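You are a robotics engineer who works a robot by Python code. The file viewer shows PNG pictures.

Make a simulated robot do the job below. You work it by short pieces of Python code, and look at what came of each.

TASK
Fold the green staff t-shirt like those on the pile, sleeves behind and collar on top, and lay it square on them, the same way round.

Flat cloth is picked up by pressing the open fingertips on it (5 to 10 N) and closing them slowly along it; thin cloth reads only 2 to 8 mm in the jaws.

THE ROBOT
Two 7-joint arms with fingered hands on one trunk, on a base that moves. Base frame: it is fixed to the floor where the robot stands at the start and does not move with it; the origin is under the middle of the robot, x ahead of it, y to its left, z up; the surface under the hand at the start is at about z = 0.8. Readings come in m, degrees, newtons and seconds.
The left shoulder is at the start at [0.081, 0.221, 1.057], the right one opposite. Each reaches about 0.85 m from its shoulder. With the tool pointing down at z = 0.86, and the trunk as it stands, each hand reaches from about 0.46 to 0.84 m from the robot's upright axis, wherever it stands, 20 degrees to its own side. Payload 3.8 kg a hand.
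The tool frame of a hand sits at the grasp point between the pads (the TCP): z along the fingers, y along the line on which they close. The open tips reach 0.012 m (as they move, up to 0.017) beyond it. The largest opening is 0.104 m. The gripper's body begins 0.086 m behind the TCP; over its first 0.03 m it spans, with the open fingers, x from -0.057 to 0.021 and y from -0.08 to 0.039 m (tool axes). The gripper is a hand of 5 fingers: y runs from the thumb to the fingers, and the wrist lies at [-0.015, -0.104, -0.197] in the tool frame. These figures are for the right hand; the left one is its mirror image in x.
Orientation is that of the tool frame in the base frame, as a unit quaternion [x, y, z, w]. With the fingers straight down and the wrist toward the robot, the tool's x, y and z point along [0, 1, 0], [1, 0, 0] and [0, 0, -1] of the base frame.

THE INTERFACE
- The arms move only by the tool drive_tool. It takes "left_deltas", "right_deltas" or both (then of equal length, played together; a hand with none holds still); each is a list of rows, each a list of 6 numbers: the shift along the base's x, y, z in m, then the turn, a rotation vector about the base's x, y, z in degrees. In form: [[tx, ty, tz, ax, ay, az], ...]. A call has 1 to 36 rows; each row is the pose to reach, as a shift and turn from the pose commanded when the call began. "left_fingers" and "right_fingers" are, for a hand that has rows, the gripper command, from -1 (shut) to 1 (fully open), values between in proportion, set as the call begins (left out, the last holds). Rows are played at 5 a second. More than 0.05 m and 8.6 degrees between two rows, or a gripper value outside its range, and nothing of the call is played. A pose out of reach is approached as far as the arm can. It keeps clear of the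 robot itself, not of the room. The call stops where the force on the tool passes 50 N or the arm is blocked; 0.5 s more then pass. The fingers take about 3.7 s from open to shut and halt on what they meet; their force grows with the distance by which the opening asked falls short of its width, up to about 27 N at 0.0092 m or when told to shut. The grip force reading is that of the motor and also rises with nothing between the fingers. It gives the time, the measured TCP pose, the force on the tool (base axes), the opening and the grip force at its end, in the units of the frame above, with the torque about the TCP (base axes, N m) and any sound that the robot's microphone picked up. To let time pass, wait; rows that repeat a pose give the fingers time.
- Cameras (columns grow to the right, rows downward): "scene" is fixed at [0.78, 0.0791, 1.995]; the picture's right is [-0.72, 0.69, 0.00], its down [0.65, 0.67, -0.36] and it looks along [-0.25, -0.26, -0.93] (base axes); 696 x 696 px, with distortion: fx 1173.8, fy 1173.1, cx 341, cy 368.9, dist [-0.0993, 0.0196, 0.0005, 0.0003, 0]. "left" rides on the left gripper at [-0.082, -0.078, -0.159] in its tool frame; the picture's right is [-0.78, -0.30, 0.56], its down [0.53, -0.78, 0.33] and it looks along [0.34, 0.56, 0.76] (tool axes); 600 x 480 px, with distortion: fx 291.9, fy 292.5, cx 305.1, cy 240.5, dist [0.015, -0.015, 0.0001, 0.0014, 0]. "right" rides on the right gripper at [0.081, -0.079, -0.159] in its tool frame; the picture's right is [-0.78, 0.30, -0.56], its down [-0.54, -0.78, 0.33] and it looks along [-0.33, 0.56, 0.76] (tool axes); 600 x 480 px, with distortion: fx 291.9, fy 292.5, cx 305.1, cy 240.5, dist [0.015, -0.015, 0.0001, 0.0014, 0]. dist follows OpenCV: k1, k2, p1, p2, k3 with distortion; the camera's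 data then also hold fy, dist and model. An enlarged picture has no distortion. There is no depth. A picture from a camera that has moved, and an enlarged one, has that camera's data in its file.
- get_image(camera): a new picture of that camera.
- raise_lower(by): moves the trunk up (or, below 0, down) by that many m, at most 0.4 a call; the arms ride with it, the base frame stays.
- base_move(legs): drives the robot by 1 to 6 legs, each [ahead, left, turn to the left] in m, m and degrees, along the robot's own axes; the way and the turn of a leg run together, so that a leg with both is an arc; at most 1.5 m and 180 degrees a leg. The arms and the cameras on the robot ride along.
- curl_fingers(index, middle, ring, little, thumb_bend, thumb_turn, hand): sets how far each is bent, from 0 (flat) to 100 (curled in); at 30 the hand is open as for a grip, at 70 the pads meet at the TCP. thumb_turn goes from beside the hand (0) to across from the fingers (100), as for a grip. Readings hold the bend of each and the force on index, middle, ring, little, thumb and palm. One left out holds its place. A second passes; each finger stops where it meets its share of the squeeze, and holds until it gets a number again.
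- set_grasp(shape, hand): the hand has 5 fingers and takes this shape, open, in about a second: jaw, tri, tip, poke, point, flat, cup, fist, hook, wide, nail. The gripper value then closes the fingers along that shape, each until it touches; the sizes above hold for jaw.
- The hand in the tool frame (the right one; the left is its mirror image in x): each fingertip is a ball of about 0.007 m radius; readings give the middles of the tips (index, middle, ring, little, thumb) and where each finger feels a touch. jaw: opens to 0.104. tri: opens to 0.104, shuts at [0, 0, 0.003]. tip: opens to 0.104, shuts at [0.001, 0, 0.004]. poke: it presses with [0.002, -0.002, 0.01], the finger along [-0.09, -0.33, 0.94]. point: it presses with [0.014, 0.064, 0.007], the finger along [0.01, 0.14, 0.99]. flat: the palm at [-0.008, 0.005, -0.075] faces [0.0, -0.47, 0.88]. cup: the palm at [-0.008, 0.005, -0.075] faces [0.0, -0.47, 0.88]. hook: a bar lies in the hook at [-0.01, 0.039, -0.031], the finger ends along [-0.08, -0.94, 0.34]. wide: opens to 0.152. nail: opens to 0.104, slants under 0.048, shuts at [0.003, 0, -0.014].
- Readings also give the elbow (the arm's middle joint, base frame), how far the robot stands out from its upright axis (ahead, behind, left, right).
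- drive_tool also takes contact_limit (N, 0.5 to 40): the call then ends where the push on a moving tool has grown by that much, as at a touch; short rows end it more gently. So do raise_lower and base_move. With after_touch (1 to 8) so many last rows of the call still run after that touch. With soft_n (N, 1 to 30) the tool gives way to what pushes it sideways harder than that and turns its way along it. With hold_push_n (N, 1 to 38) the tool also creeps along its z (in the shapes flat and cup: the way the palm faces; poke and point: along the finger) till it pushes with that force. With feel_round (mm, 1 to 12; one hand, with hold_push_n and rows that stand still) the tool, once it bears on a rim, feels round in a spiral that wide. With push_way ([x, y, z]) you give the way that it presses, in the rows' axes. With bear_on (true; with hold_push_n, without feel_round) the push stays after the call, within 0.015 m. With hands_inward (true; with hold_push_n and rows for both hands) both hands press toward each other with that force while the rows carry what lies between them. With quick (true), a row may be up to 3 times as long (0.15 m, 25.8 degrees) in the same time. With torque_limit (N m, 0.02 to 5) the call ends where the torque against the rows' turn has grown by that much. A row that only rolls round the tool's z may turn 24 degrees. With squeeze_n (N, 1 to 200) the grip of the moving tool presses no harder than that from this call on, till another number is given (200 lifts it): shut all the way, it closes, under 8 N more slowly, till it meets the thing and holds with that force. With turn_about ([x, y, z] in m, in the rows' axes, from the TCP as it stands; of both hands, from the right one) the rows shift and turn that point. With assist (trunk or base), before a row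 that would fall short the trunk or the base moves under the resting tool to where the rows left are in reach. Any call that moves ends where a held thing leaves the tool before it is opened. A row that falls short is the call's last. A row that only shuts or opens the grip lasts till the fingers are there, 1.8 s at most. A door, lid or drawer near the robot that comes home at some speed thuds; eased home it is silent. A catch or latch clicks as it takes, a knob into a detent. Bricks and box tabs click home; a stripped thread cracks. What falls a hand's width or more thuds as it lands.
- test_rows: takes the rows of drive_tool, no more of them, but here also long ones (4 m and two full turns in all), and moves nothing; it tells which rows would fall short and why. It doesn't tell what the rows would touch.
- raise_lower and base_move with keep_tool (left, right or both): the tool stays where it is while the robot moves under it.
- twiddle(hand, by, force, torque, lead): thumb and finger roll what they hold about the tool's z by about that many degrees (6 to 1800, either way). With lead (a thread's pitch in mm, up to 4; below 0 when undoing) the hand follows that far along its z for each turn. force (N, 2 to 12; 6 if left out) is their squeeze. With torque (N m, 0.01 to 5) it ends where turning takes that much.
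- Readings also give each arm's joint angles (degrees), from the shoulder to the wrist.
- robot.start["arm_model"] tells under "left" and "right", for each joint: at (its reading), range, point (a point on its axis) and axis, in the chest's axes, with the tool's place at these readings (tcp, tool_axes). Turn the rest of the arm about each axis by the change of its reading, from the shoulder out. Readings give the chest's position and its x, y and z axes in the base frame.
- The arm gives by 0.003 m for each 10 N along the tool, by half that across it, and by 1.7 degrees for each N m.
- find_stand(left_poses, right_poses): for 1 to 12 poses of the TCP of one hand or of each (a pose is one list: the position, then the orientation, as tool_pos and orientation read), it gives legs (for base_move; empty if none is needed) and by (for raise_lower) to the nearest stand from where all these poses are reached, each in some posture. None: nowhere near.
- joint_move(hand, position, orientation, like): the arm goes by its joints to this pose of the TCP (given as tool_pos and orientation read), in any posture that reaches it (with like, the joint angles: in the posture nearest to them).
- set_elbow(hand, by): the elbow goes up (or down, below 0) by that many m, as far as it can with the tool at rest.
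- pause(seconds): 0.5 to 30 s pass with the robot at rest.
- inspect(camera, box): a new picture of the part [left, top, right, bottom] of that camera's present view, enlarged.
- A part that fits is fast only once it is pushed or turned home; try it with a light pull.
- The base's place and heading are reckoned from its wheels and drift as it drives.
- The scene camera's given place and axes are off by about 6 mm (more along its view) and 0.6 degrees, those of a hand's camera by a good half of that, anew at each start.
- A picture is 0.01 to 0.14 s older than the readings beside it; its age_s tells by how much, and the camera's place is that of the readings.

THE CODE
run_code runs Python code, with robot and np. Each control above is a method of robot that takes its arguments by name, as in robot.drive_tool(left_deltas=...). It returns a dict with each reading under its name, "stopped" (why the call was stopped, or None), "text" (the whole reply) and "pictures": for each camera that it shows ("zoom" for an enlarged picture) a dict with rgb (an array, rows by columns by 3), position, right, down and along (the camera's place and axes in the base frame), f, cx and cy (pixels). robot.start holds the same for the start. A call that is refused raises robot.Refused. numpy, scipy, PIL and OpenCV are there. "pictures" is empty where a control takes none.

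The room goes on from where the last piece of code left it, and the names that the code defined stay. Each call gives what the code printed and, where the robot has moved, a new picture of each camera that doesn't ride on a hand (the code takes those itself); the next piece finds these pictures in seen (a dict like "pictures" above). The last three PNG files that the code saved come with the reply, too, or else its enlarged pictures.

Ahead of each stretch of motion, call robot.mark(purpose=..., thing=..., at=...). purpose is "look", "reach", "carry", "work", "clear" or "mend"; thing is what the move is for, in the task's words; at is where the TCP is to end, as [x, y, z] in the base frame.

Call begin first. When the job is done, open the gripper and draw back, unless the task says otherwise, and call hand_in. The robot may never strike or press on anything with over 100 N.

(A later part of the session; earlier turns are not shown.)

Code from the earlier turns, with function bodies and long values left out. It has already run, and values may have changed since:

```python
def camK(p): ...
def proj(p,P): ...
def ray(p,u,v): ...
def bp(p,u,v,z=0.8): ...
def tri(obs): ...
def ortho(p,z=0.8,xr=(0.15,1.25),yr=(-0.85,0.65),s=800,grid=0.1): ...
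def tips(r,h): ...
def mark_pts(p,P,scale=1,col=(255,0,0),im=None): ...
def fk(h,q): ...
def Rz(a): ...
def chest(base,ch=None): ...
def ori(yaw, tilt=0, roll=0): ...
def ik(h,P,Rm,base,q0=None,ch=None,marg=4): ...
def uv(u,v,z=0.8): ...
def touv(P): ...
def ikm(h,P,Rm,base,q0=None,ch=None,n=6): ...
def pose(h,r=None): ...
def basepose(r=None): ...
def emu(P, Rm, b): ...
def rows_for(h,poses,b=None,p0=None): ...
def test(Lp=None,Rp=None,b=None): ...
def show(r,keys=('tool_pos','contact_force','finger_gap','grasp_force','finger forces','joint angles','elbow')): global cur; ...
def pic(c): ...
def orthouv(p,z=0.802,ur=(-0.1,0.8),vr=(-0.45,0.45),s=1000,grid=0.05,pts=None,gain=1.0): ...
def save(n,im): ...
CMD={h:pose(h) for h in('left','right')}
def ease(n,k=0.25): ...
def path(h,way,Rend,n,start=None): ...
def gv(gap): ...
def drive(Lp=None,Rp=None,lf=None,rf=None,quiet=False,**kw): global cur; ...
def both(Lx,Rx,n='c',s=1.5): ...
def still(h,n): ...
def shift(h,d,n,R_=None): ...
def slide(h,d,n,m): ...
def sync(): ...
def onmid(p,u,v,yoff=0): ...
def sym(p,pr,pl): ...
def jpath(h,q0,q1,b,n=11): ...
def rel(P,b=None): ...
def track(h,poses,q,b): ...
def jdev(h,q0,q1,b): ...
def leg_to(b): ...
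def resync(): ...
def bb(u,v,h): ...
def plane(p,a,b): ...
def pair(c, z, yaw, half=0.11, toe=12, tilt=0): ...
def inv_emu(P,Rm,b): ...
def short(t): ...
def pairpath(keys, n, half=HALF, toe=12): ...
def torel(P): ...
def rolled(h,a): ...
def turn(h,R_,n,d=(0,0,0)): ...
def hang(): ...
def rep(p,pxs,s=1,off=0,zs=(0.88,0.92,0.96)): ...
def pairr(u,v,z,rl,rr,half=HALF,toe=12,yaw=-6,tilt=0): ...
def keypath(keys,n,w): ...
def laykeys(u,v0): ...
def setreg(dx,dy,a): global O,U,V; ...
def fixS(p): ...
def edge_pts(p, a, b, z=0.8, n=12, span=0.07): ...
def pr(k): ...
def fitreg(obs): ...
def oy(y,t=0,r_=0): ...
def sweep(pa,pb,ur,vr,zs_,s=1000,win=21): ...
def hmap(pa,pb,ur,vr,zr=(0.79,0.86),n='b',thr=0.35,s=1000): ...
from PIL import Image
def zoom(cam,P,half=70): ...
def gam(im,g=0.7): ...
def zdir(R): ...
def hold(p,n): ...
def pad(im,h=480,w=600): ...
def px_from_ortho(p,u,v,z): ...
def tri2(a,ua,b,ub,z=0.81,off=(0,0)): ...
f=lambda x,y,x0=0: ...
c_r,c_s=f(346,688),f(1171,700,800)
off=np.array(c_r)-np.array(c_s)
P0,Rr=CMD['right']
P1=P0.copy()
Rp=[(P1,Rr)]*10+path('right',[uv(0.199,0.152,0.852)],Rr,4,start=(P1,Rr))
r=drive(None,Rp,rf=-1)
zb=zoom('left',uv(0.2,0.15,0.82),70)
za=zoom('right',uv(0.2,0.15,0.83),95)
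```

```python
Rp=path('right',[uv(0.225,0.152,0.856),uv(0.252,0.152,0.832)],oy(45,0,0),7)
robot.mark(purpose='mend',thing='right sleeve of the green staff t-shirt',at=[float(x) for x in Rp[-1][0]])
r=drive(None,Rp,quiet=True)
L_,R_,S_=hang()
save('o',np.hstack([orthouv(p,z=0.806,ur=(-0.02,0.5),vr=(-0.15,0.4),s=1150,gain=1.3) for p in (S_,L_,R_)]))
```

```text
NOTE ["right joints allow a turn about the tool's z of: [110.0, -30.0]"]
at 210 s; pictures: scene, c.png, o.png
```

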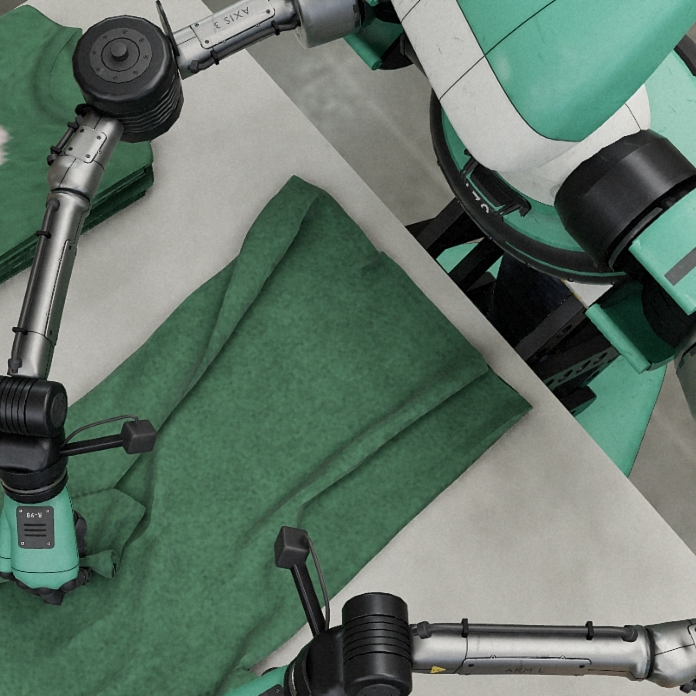

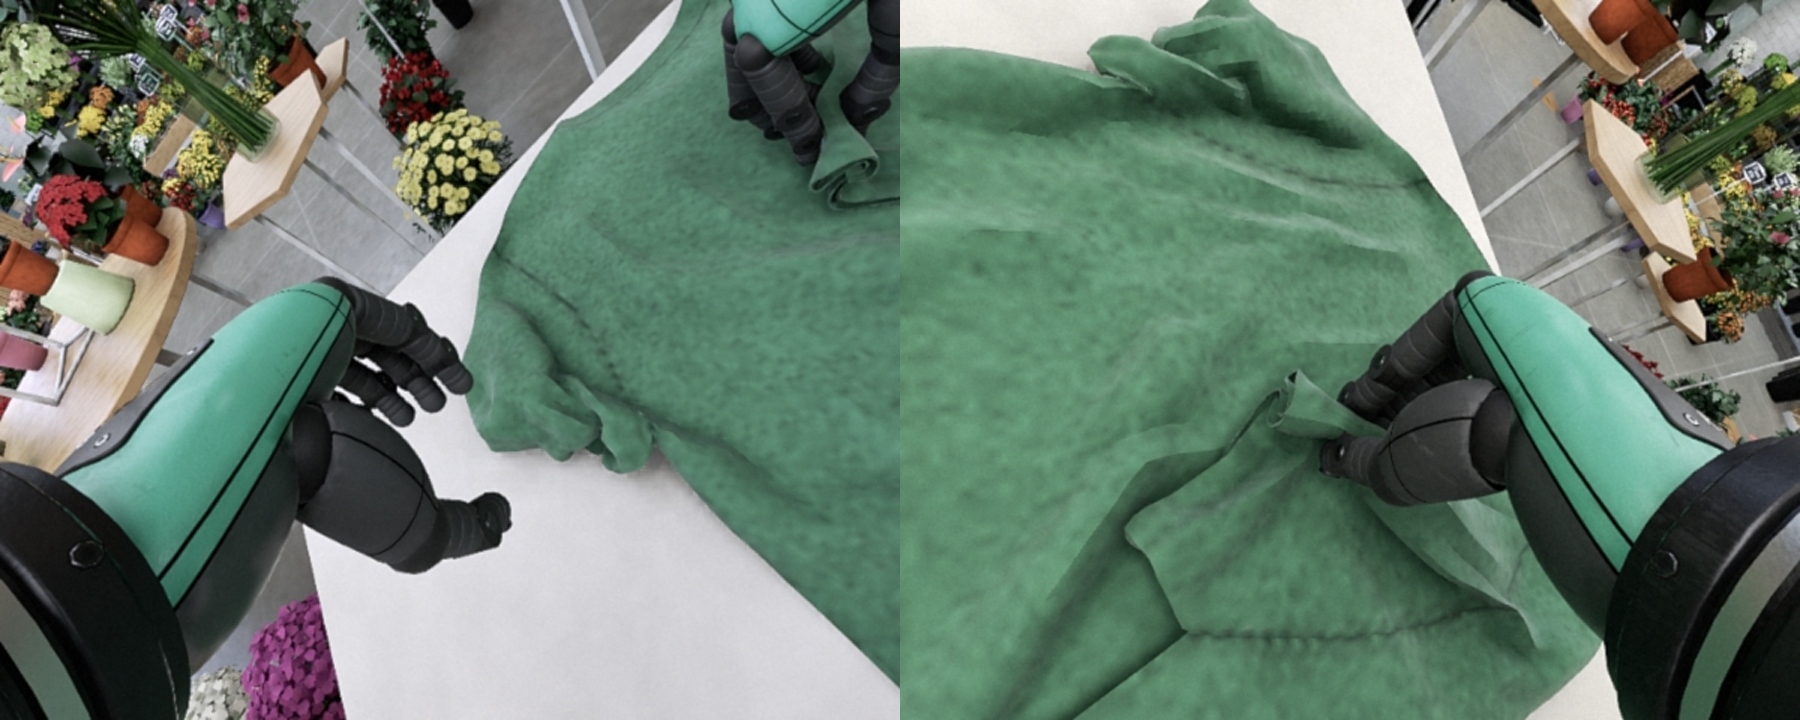

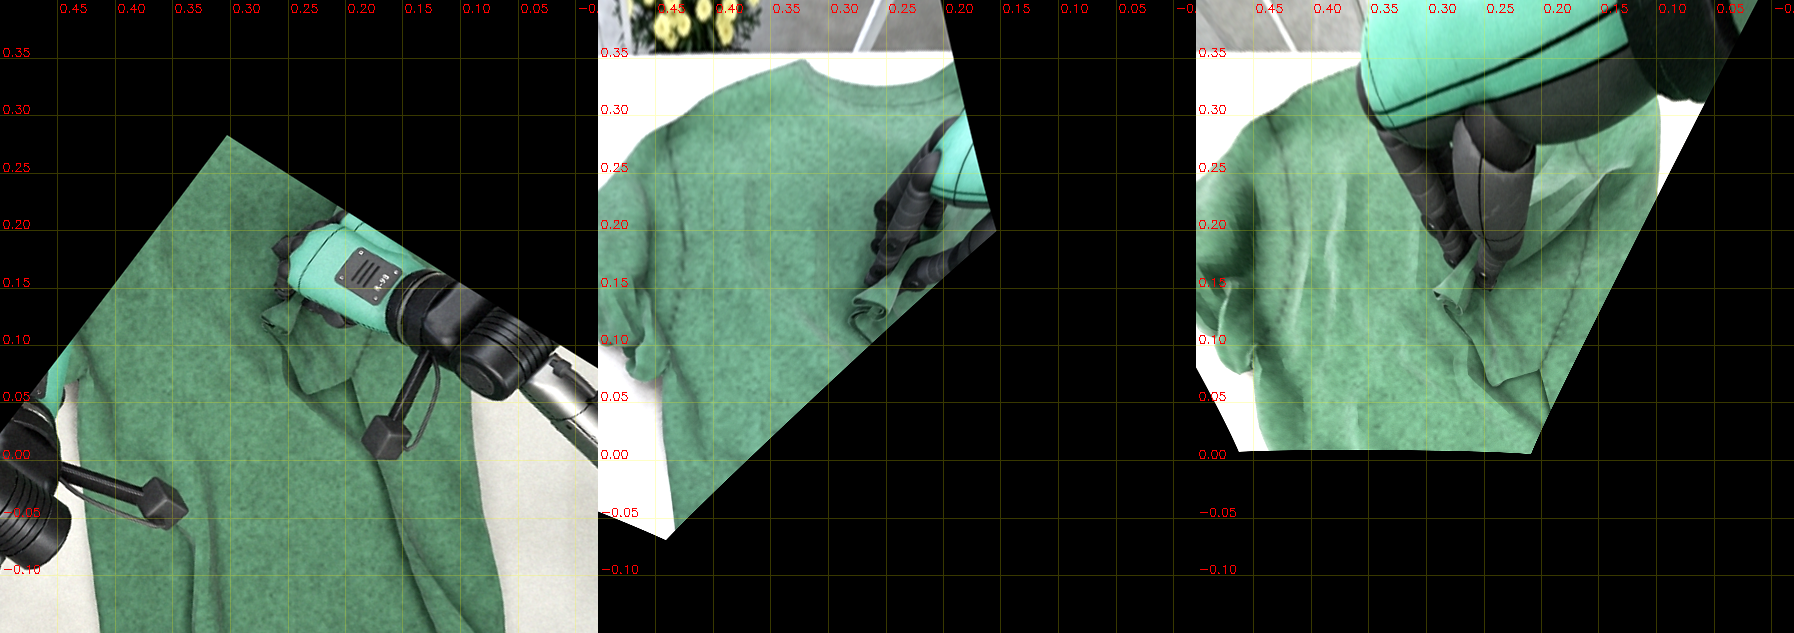

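```python
R0p=CMD['right']
Rp=hold(R0p,5)+path('right',[uv(0.256,0.155,0.865),uv(0.19,0.11,0.925),uv(0.075,0.03,0.95)],oy(15,0,0),12)
Lp=hold(CMD['left'],5)+path('left',[uv(0.55,0.12,0.905),uv(0.565,0.145,0.87)],oy(-75,0,0),12)
t=str(test(Lp,Rp)); print(t); assert t.startswith('every')
robot.mark(purpose='mend',thing='left sleeve of the green staff t-shirt',at=[float(x) for x in uv(0.53,0.16,0.82)])
r=drive(Lp,Rp,rf=gv(0.046),lf=gv(0.055))
L_,R_,S_=hang()
zc=zoom('left',uv(0.49,0.15,0.81),110); zd=zoom('right',uv(0.48,0.16,0.81),45)
Image.fromarray(np.hstack([pad(gam(zc['rgb'])),pad(gam(zd['rgb']))])).resize((1800,720),Image.LANCZOS).save('z.png')
save('o',np.hstack([orthouv(p,z=0.806,ur=(0.03,0.63),vr=(-0.1,0.4),s=1400,gain=1.3) for p in (L_,R_)]))
```

```text
every row is in reach
t 215.2 stopped None base [0.1459, -0.2228, -5.5] chest [0.1939, -0.2271, 1.0675]
left {'tool_pos': [0.8458, 0.0448, 0.8702], 'contact_force': [0.1, 0.1, 0.1], 'finger_gap': 0.0527, 'grasp_force': 0.1, 'finger forces': [0.0, 0.1, 0.0, 0.0, 0.0, 0.0], 'joint angles': [101.9, 44.2, -81.8, 43.0, 119.2, -80.4, -71.5], 'elbow': [0.5023, 0.1472, 1.0519]}
   uv [0.565 0.144]
right {'tool_pos': [0.6884, -0.4333, 0.9493], 'contact_force': [0.3, -0.1, 0.1], 'finger_gap': 0.0473, 'grasp_force': 0.0, 'finger forces': [0.1, 0.0, 0.1, 0.0, 0.0, 0.1], 'joint angles': [125.0, 58.8, -98.7, 112.9, 82.5, -62.6, 36.0], 'elbow': [0.3512, -0.702, 1.1161]}
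   uv [0.075 0.029]
  NOTE ["left joints allow a turn about the tool's z of: [10.0, -180.0]", "right joints allow a turn about the tool's z of: [160.0, -170.0]"]
at 215 s; pictures: scene, c.png, z.png, o.png
```

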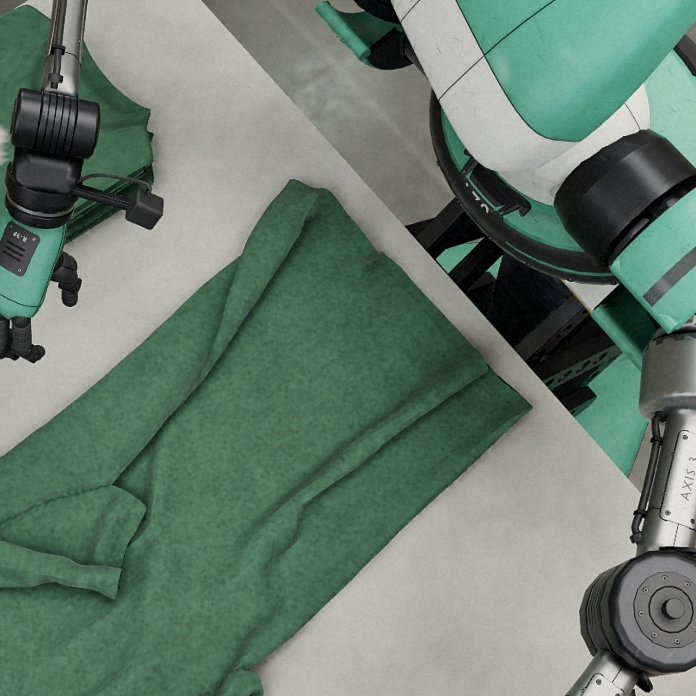

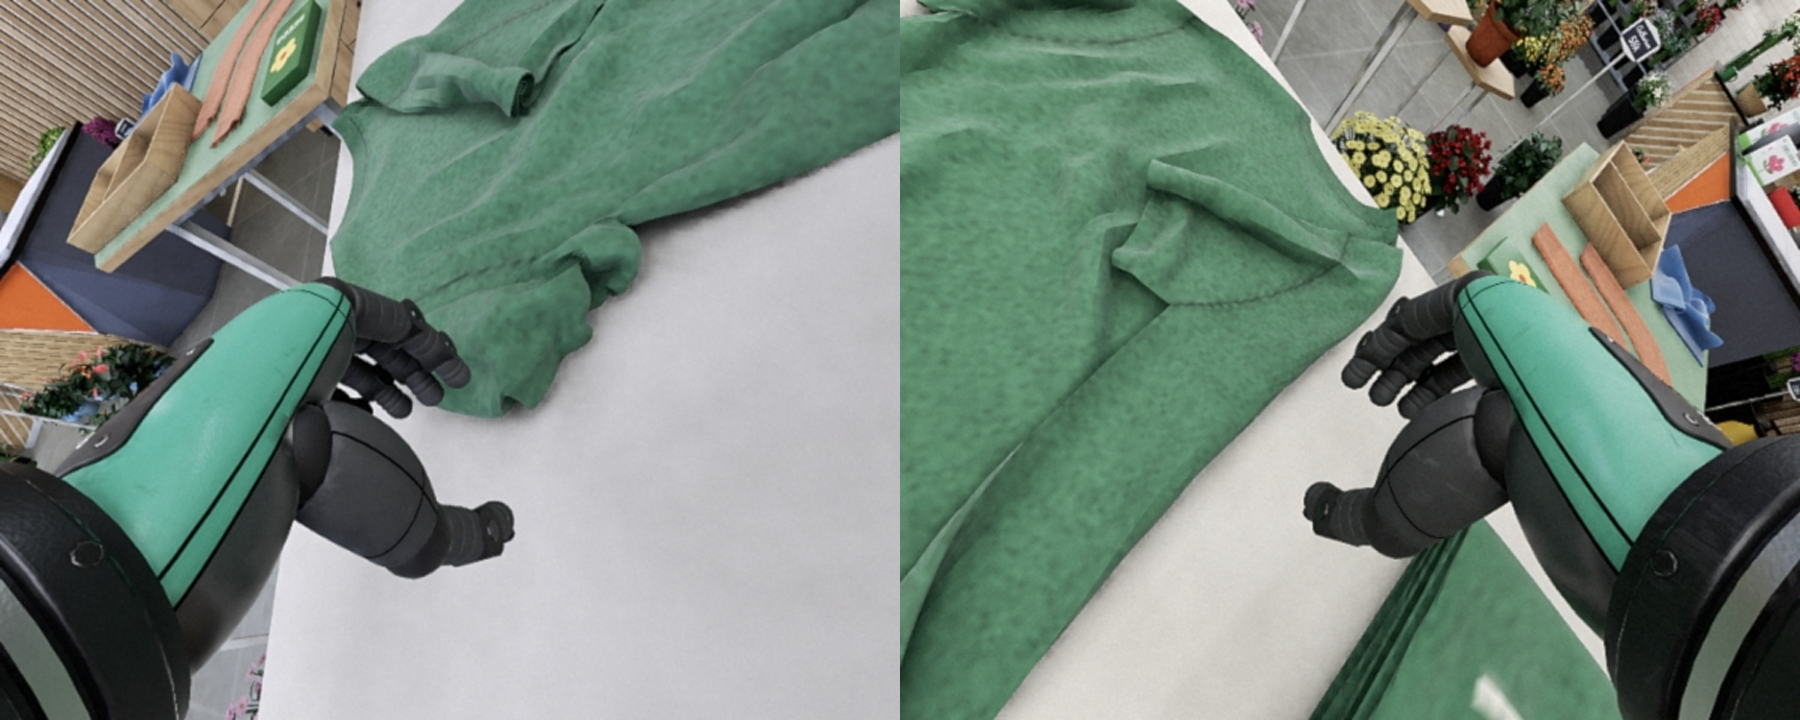

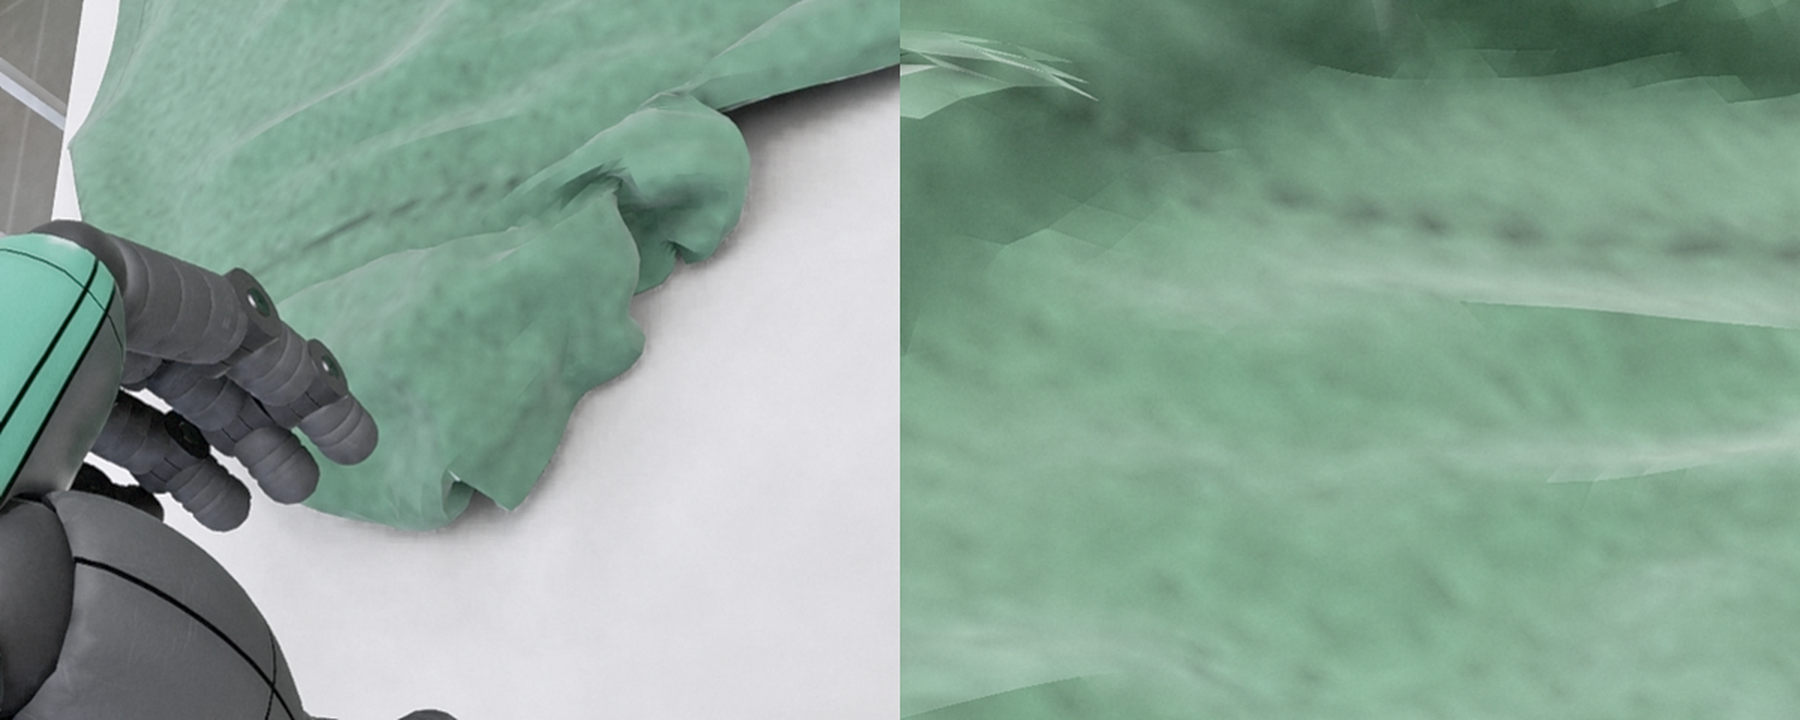

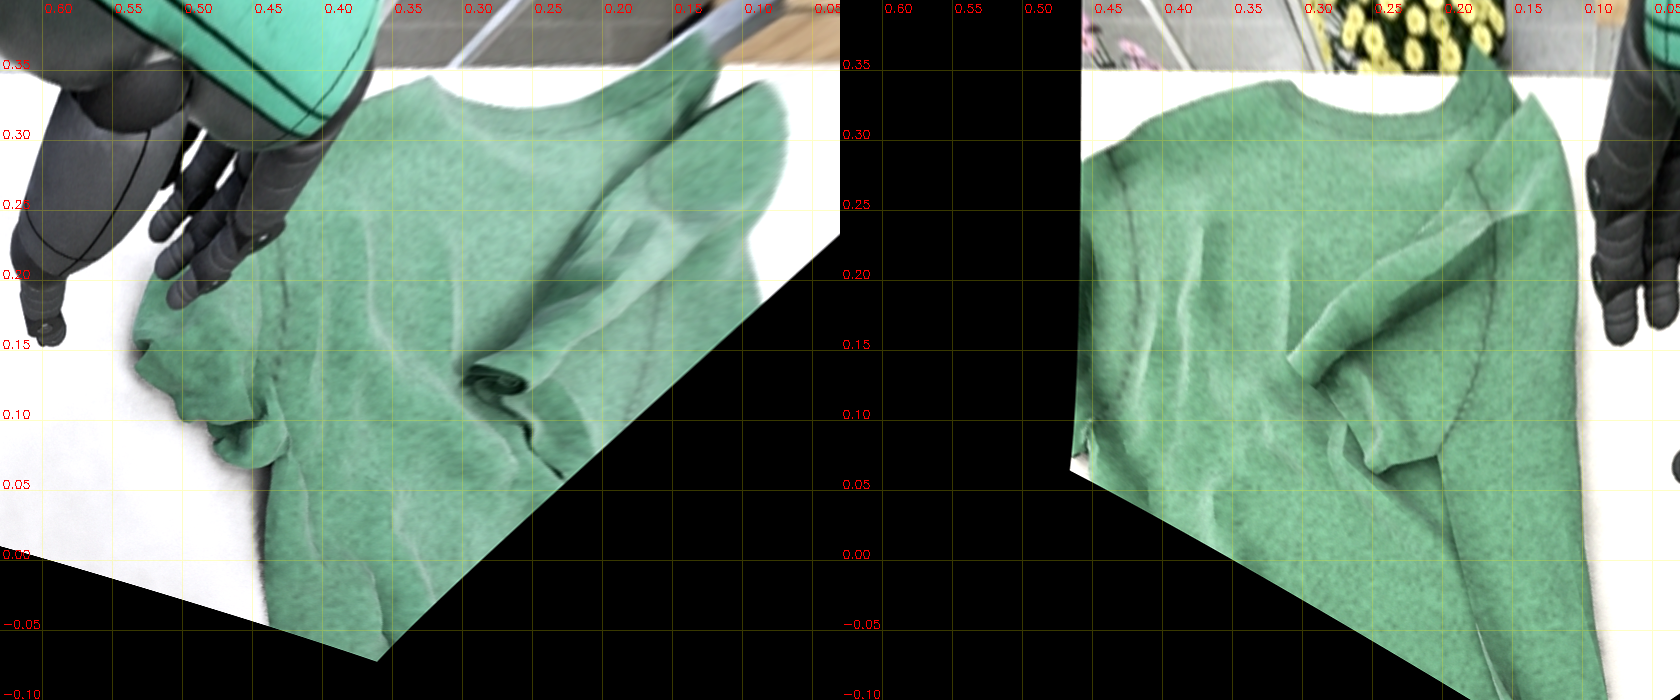

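```python
Rl=oy(-75,0,0)
Lp=path('left',[uv(0.53,0.157,0.852),uv(0.519,0.16,0.829)],Rl,5)
Rp=path('right',[uv(0.02,-0.04,0.945)],oy(20,0,0),5)
t=str(test(Lp,Rp)); print(t)
chk=Lp+path('left',[uv(0.50,0.165,0.815)],Rl,2,start=Lp[-1])
chk+=path('left',[uv(0.54,0.165,0.85),uv(0.595,0.168,0.84)],oy(-57,15,0),6,start=chk[-1])
chk+=path('left',[uv(0.52,0.17,0.93),uv(0.38,0.175,0.985),uv(0.24,0.178,0.93),uv(0.165,0.178,0.84)],oy(-65,5,0),16,start=chk[-1])
print(test(chk,Rp+hold(Rp[-1],len(chk)-5)))
```

```text
every row is in reach
every row is in reach
at 215 s; pictures: scene
```

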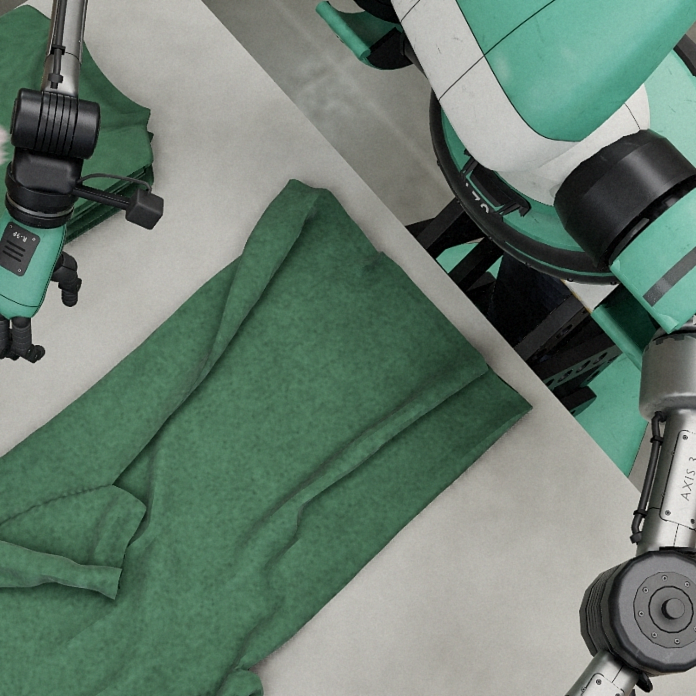

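```python
def fixpush(h,r,Rm):
    CMD[h]=(np.array(r[h+'_tool_pos'])-[0,0,0.002],Rm)
Lp=path('left',[uv(0.53,0.157,0.852),uv(0.518,0.16,0.829)],Rl,5)
robot.mark(purpose='mend',thing='left sleeve of the green staff t-shirt',at=[float(x) for x in uv(0.505,0.165,0.815)])
r=drive(Lp,Rp,lf=gv(0.044),quiet=True)
r=drive(still('left',5),None,hold_push_n=6,quiet=True); fixpush('left',r,Rl); print(r['left_tool_pos'],r['left_contact_force'],r['left_finger_gap'])
zc=zoom('left',uv(0.515,0.16,0.81),100); Image.fromarray(gam(zc['rgb'])).resize((900,720)).save('z.png')
```

```text
NOTE ["left joints allow a turn about the tool's z of: [10.0, -170.0]", "right joints allow a turn about the tool's z of: [160.0, -190.0]"]
  NOTE ["left joints allow a turn about the tool's z of: [10.0, -170.0]"]
[0.857, -0.0036, 0.8164] [0.2, -0.1, 0.4] 0.0445
at 218 s; pictures: scene, z.png
```

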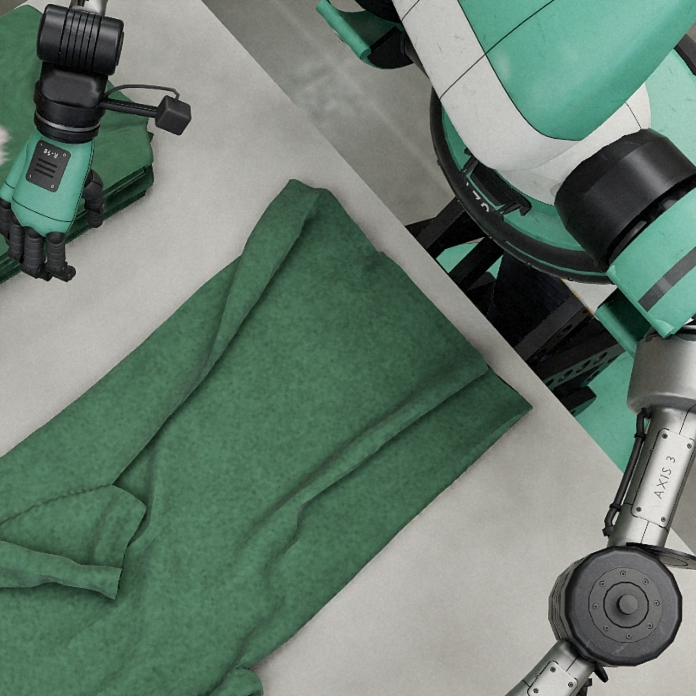

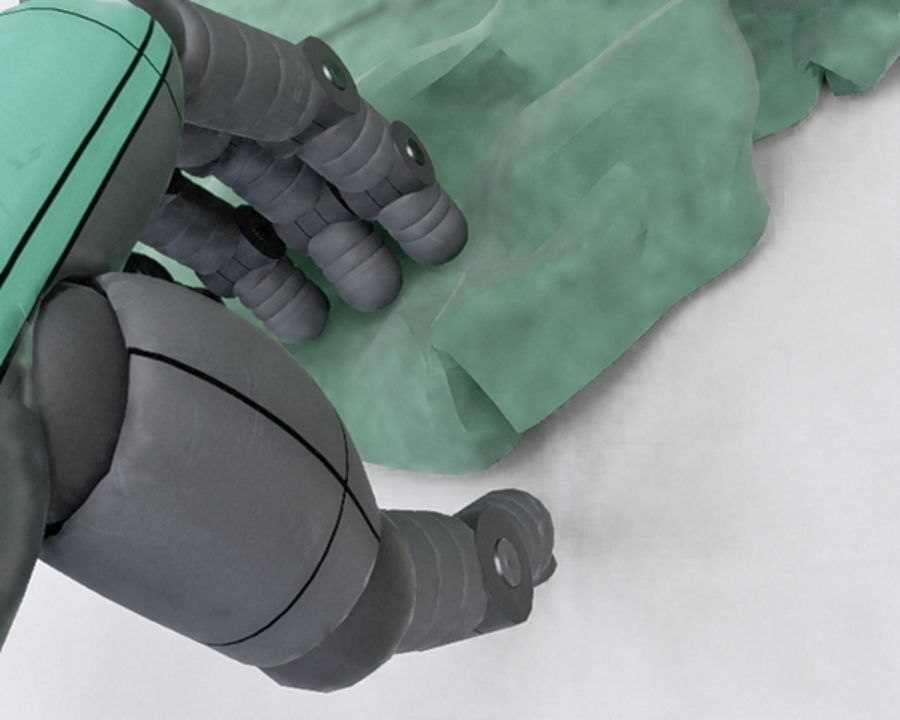

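```python
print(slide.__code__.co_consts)
yv=Rl[:,1]
r=drive(slide('left',0.014*yv,8,4),None,lf=-1,hold_push_n=6); fixpush('left',r,Rl)
Lp=path('left',[uv(0.53,0.165,0.85),uv(0.58,0.168,0.848)],oy(-57,15,0),8)
r=drive(Lp,None)
L_,R_,S_=hang()
save('o',np.hstack([orthouv(p,z=0.806,ur=(0.05,0.65),vr=(-0.1,0.4),s=1400,gain=1.3) for p in (L_,R_)]))
```

```text
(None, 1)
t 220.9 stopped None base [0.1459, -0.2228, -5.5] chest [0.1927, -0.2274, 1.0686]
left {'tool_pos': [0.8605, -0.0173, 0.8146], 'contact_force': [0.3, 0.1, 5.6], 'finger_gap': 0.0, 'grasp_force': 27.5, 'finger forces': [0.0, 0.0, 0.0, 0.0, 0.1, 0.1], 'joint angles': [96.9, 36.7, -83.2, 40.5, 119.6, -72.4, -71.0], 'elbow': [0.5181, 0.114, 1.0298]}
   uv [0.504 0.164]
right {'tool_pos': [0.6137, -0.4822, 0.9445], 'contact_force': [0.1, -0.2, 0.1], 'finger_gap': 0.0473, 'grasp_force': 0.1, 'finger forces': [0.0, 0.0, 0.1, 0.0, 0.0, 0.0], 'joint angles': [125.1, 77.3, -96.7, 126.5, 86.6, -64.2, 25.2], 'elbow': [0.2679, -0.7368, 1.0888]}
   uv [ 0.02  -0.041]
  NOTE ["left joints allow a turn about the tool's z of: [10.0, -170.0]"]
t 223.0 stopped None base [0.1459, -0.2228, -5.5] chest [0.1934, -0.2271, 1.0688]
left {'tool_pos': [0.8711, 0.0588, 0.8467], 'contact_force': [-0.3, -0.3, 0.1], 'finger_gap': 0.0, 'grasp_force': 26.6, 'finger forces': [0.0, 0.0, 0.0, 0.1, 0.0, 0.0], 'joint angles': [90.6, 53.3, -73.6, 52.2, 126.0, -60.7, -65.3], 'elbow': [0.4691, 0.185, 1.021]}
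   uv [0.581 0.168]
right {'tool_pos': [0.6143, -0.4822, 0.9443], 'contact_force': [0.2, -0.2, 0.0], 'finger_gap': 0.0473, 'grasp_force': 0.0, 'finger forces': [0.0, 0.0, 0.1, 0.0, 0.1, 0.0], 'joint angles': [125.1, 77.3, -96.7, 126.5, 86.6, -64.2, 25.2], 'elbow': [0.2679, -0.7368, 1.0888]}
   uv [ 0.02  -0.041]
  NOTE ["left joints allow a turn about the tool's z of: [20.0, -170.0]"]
at 223 s; pictures: scene, c.png, o.png
```

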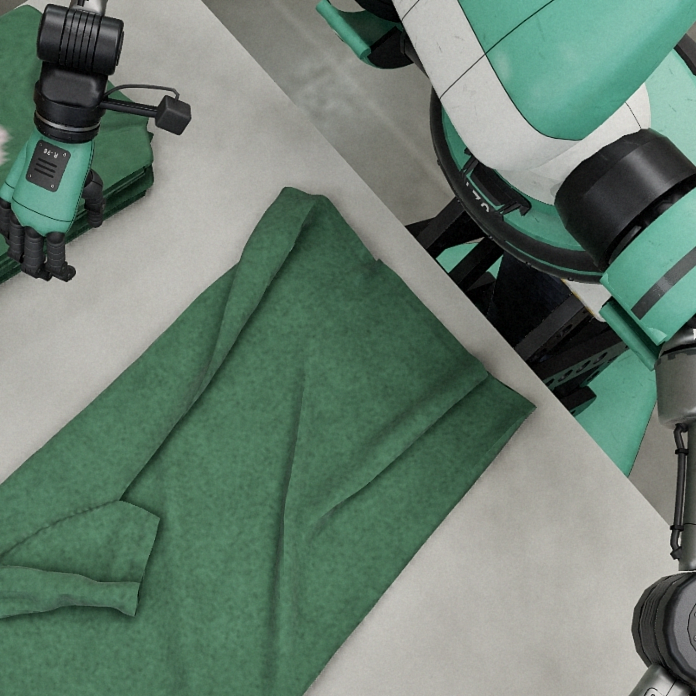

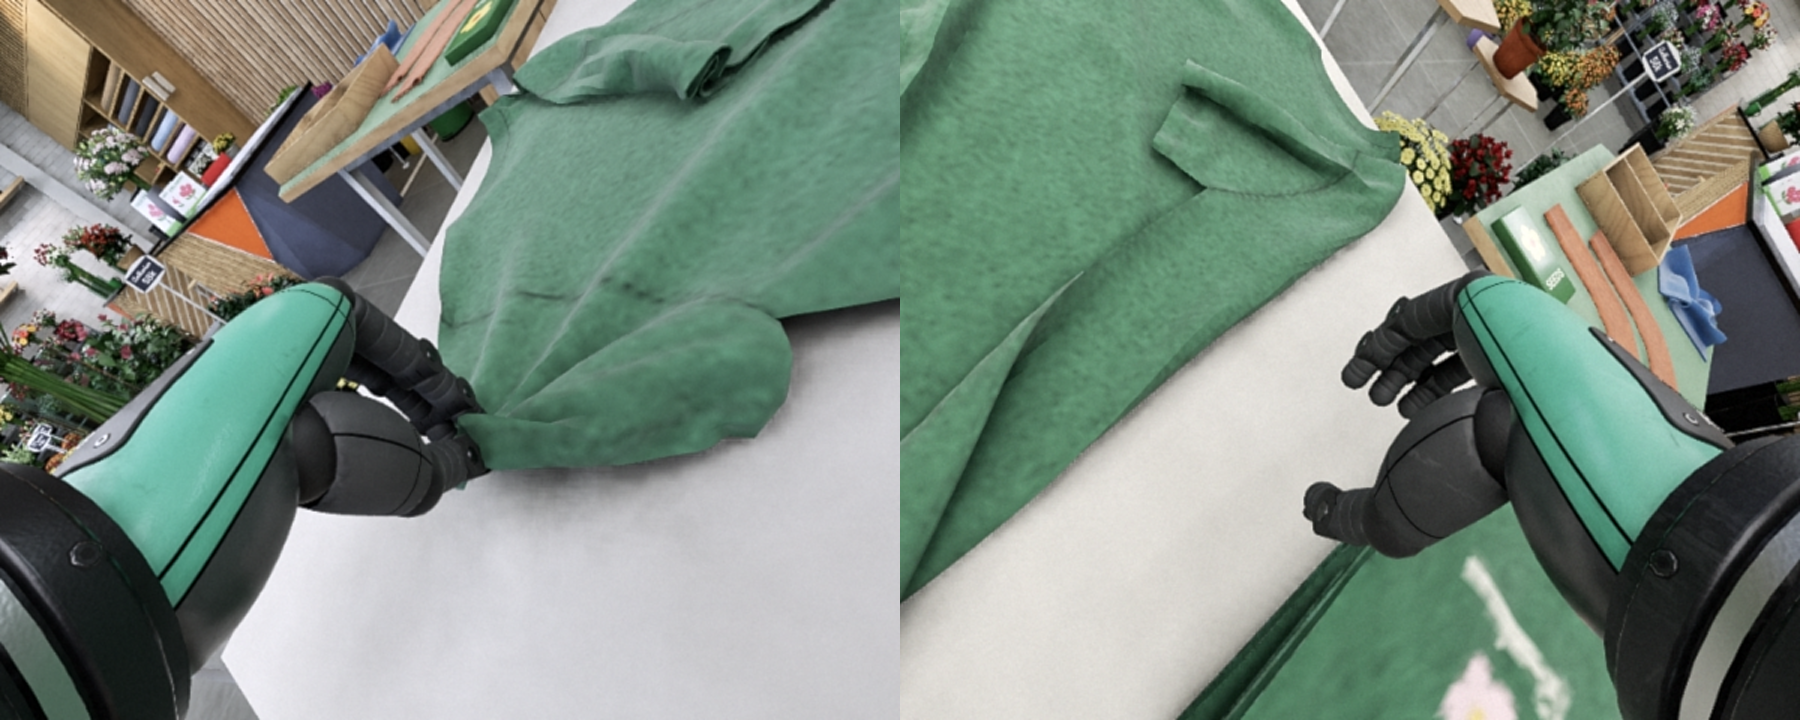

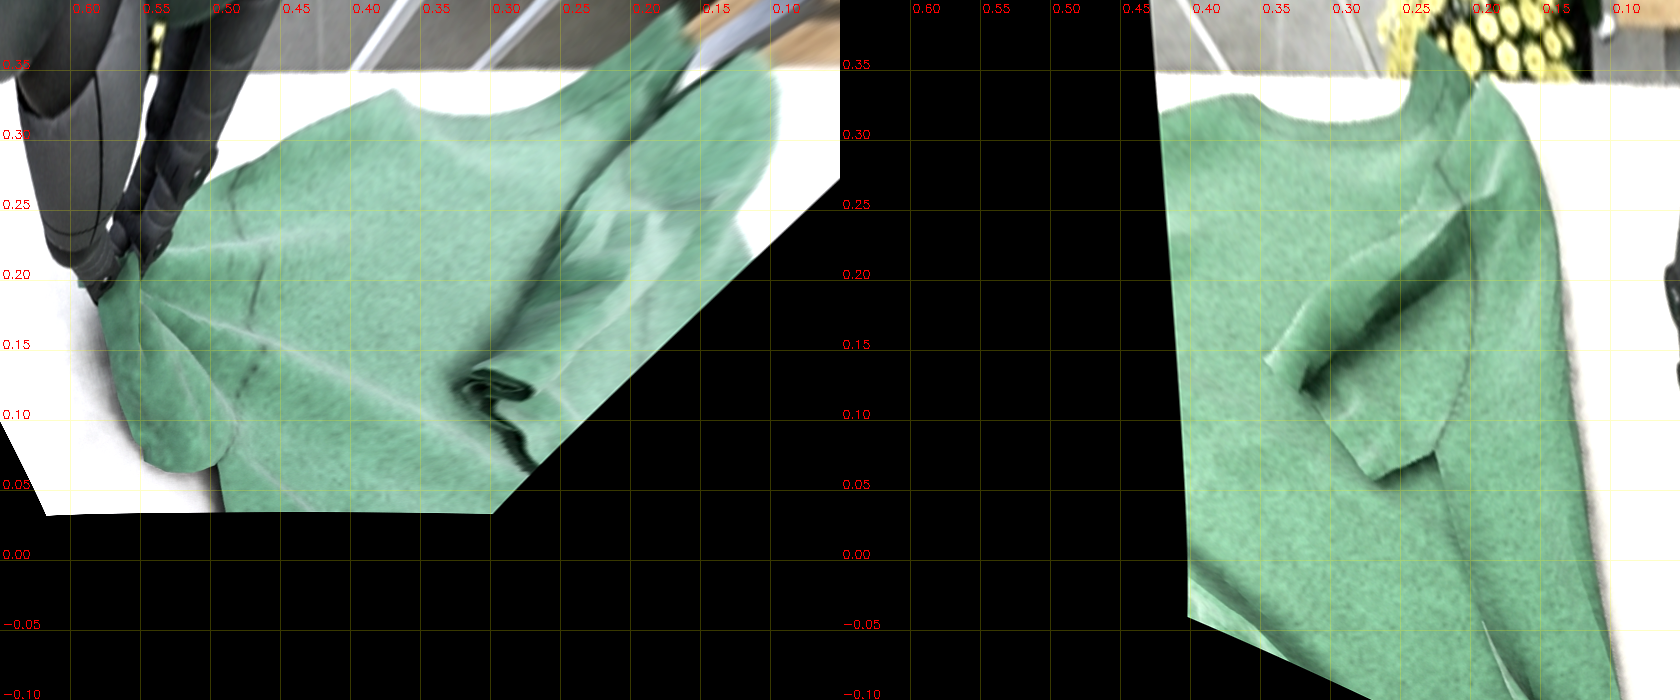

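```python
Lp=path('left',[uv(0.545,0.173,0.903),uv(0.42,0.187,0.955),uv(0.305,0.2,0.912),uv(0.256,0.206,0.845)],oy(-78,5,0),18)
t=str(test(Lp,None)); print(t); assert t.startswith('every')
robot.mark(purpose='mend',thing='left sleeve of the green staff t-shirt',at=[float(x) for x in Lp[-1][0]])
r=drive(Lp,None)
L_,R_,S_=hang()
save('o',np.hstack([orthouv(p,z=0.808,ur=(0.0,0.55),vr=(-0.4,0.4),s=1100,gain=1.3) for p in (S_,L_,R_)]))
```

```text
left hand would fall short: row 17, 18 (row 17: the arm is stretched; short by 0.007 m and 0.0 degrees; the last pose is in reach with the trunk moved by -0.05 m; with assist the robot looks for a place from which the rows are in reach)
Traceback (most recent call last):
  File "code104", line 2, in <module>
    t=str(test(Lp,None)); print(t); assert t.startswith('every')
                                           ~~~~~~~~~~~~^^^^^^^^^
AssertionError
at 223 s; pictures: scene
```

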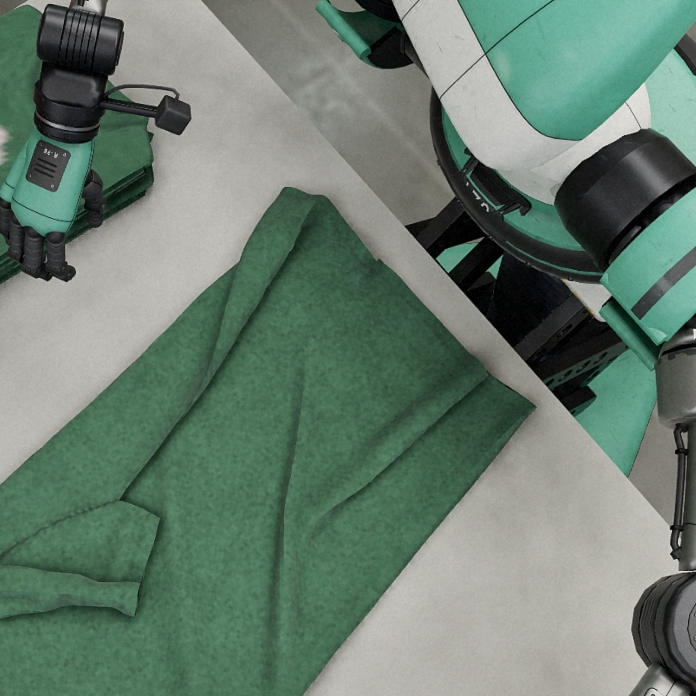

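```python
Lp=path('left',[uv(0.545,0.173,0.903),uv(0.42,0.187,0.955),uv(0.305,0.2,0.912),uv(0.256,0.206,0.845)],oy(-68,10,0),18)
t=str(test(Lp,None)); print(t); assert t.startswith('every')
robot.mark(purpose='mend',thing='left sleeve of the green staff t-shirt',at=[float(x) for x in Lp[-1][0]])
r=drive(Lp,None)
L_,R_,S_=hang()
save('o',np.hstack([orthouv(p,z=0.808,ur=(0.0,0.55),vr=(-0.4,0.4),s=1100,gain=1.3) for p in (S_,L_,R_)]))
```

```text
every row is in reach
t 227.8 stopped None base [0.1459, -0.2228, -5.5] chest [0.1933, -0.227, 1.0689]
left {'tool_pos': [0.8809, -0.2673, 0.8434], 'contact_force': [-0.2, 0.3, 0.1], 'finger_gap': 0.0, 'grasp_force': 26.8, 'finger forces': [0.0, 0.0, 0.0, 0.0, 0.0, 0.0], 'joint angles': [97.2, 15.8, -81.2, 41.6, 112.9, -53.0, -47.2], 'elbow': [0.545, 0.01, 1.0279]}
   uv [0.257 0.206]
right {'tool_pos': [0.6143, -0.4821, 0.9442], 'contact_force': [0.3, -0.4, 0.2], 'finger_gap': 0.0473, 'grasp_force': 0.1, 'finger forces': [0.0, 0.0, 0.0, 0.1, 0.1, 0.0], 'joint angles': [125.1, 77.3, -96.7, 126.5, 86.6, -64.2, 25.2], 'elbow': [0.2679, -0.7368, 1.0888]}
   uv [ 0.02  -0.041]
  NOTE ["left joints allow a turn about the tool's z of: [10.0, -120.0]"]
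at 228 s; pictures: scene, c.png, o.png
```

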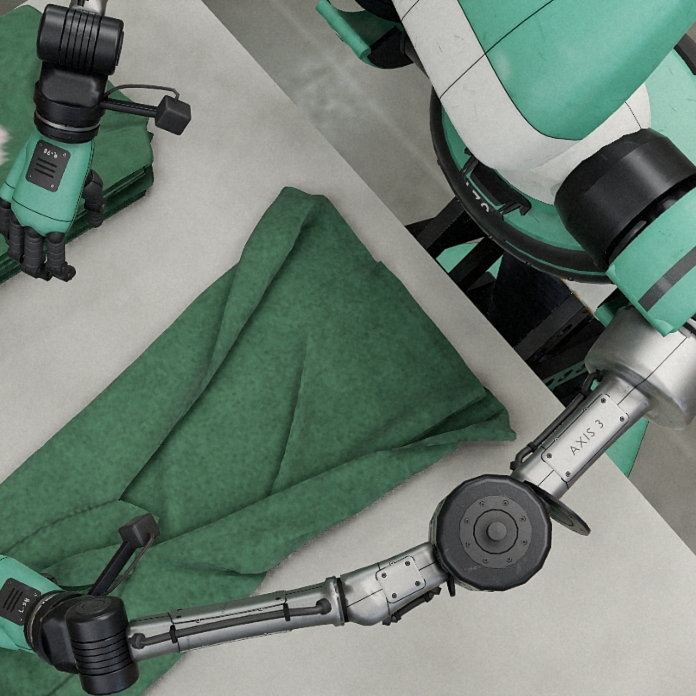

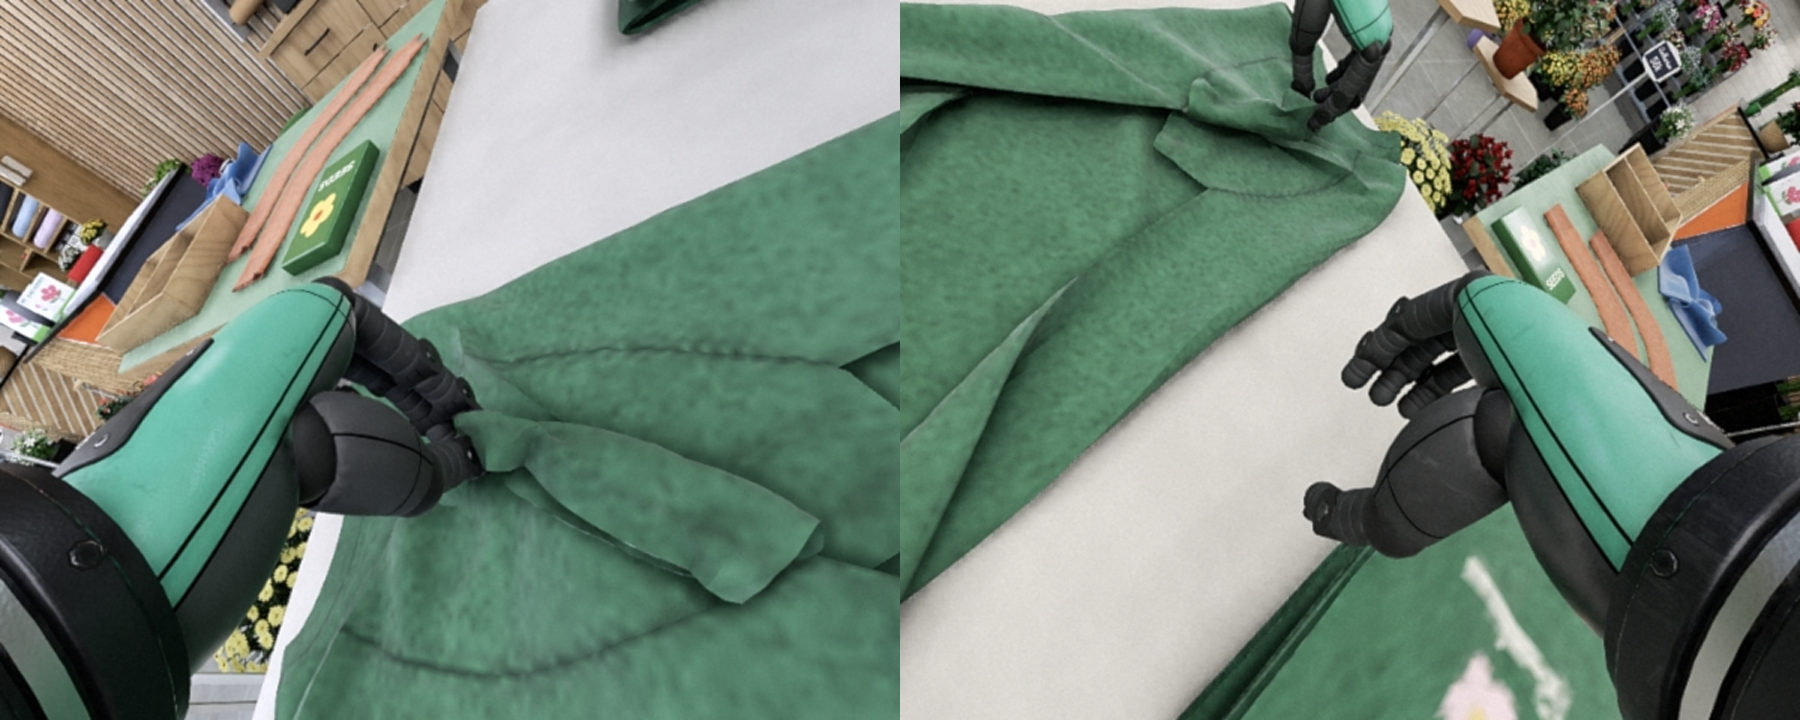

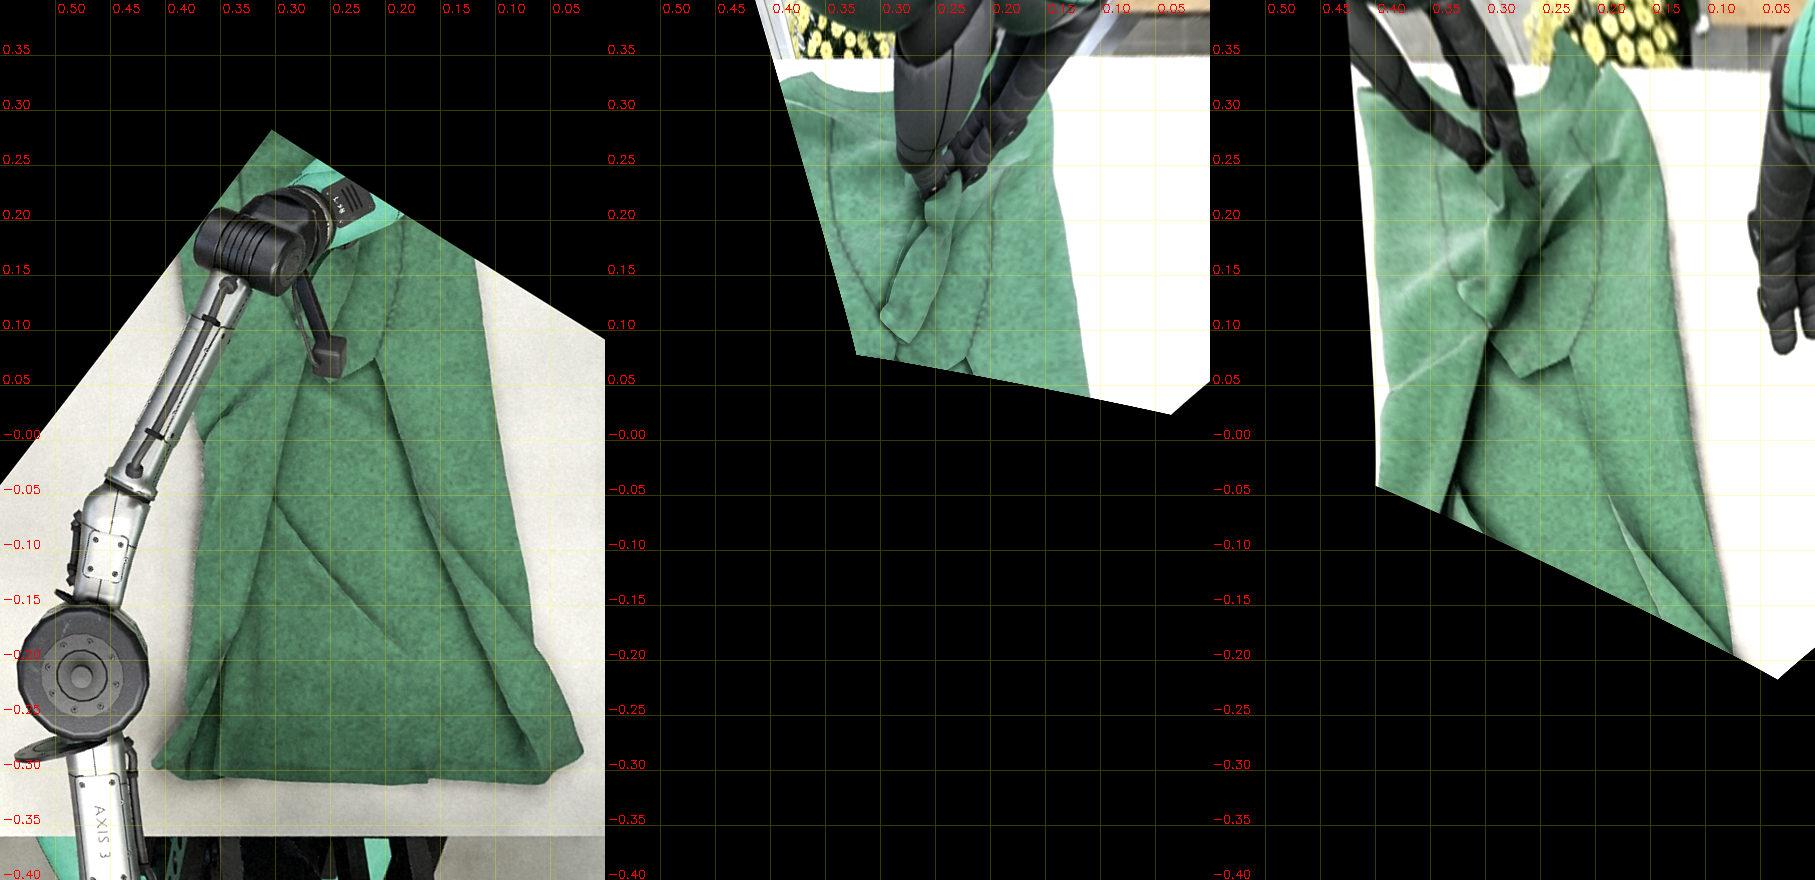

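```python
B8=bb(0.215,-0.79,-5.5)
for yl,yr in [(-85,75),(-75,65)]:
    Lq=path('left',[uv(0.41,-0.275,0.815)],oy(yl),1); Rq=path('right',[uv(0.035,-0.27,0.815)],oy(yr),1)
    print(yl,str(test(Lq,Rq,B8))[:200])
    Lq=path('left',[uv(0.25,-0.285,0.825)],oy(yl),1); Rq=path('right',[uv(0.12,-0.275,0.825)],oy(yr),1)
    print(yl,str(test(Lq,Rq,B8))[:200])
print(leg_to(B8))
```

```text
-85 every row is in reach
-85 every row is in reach
-75 every row is in reach
-75 every row is in reach
[-0.2600193436255513, -0.024513292525186674, 0.0]
at 228 s; pictures: scene
```

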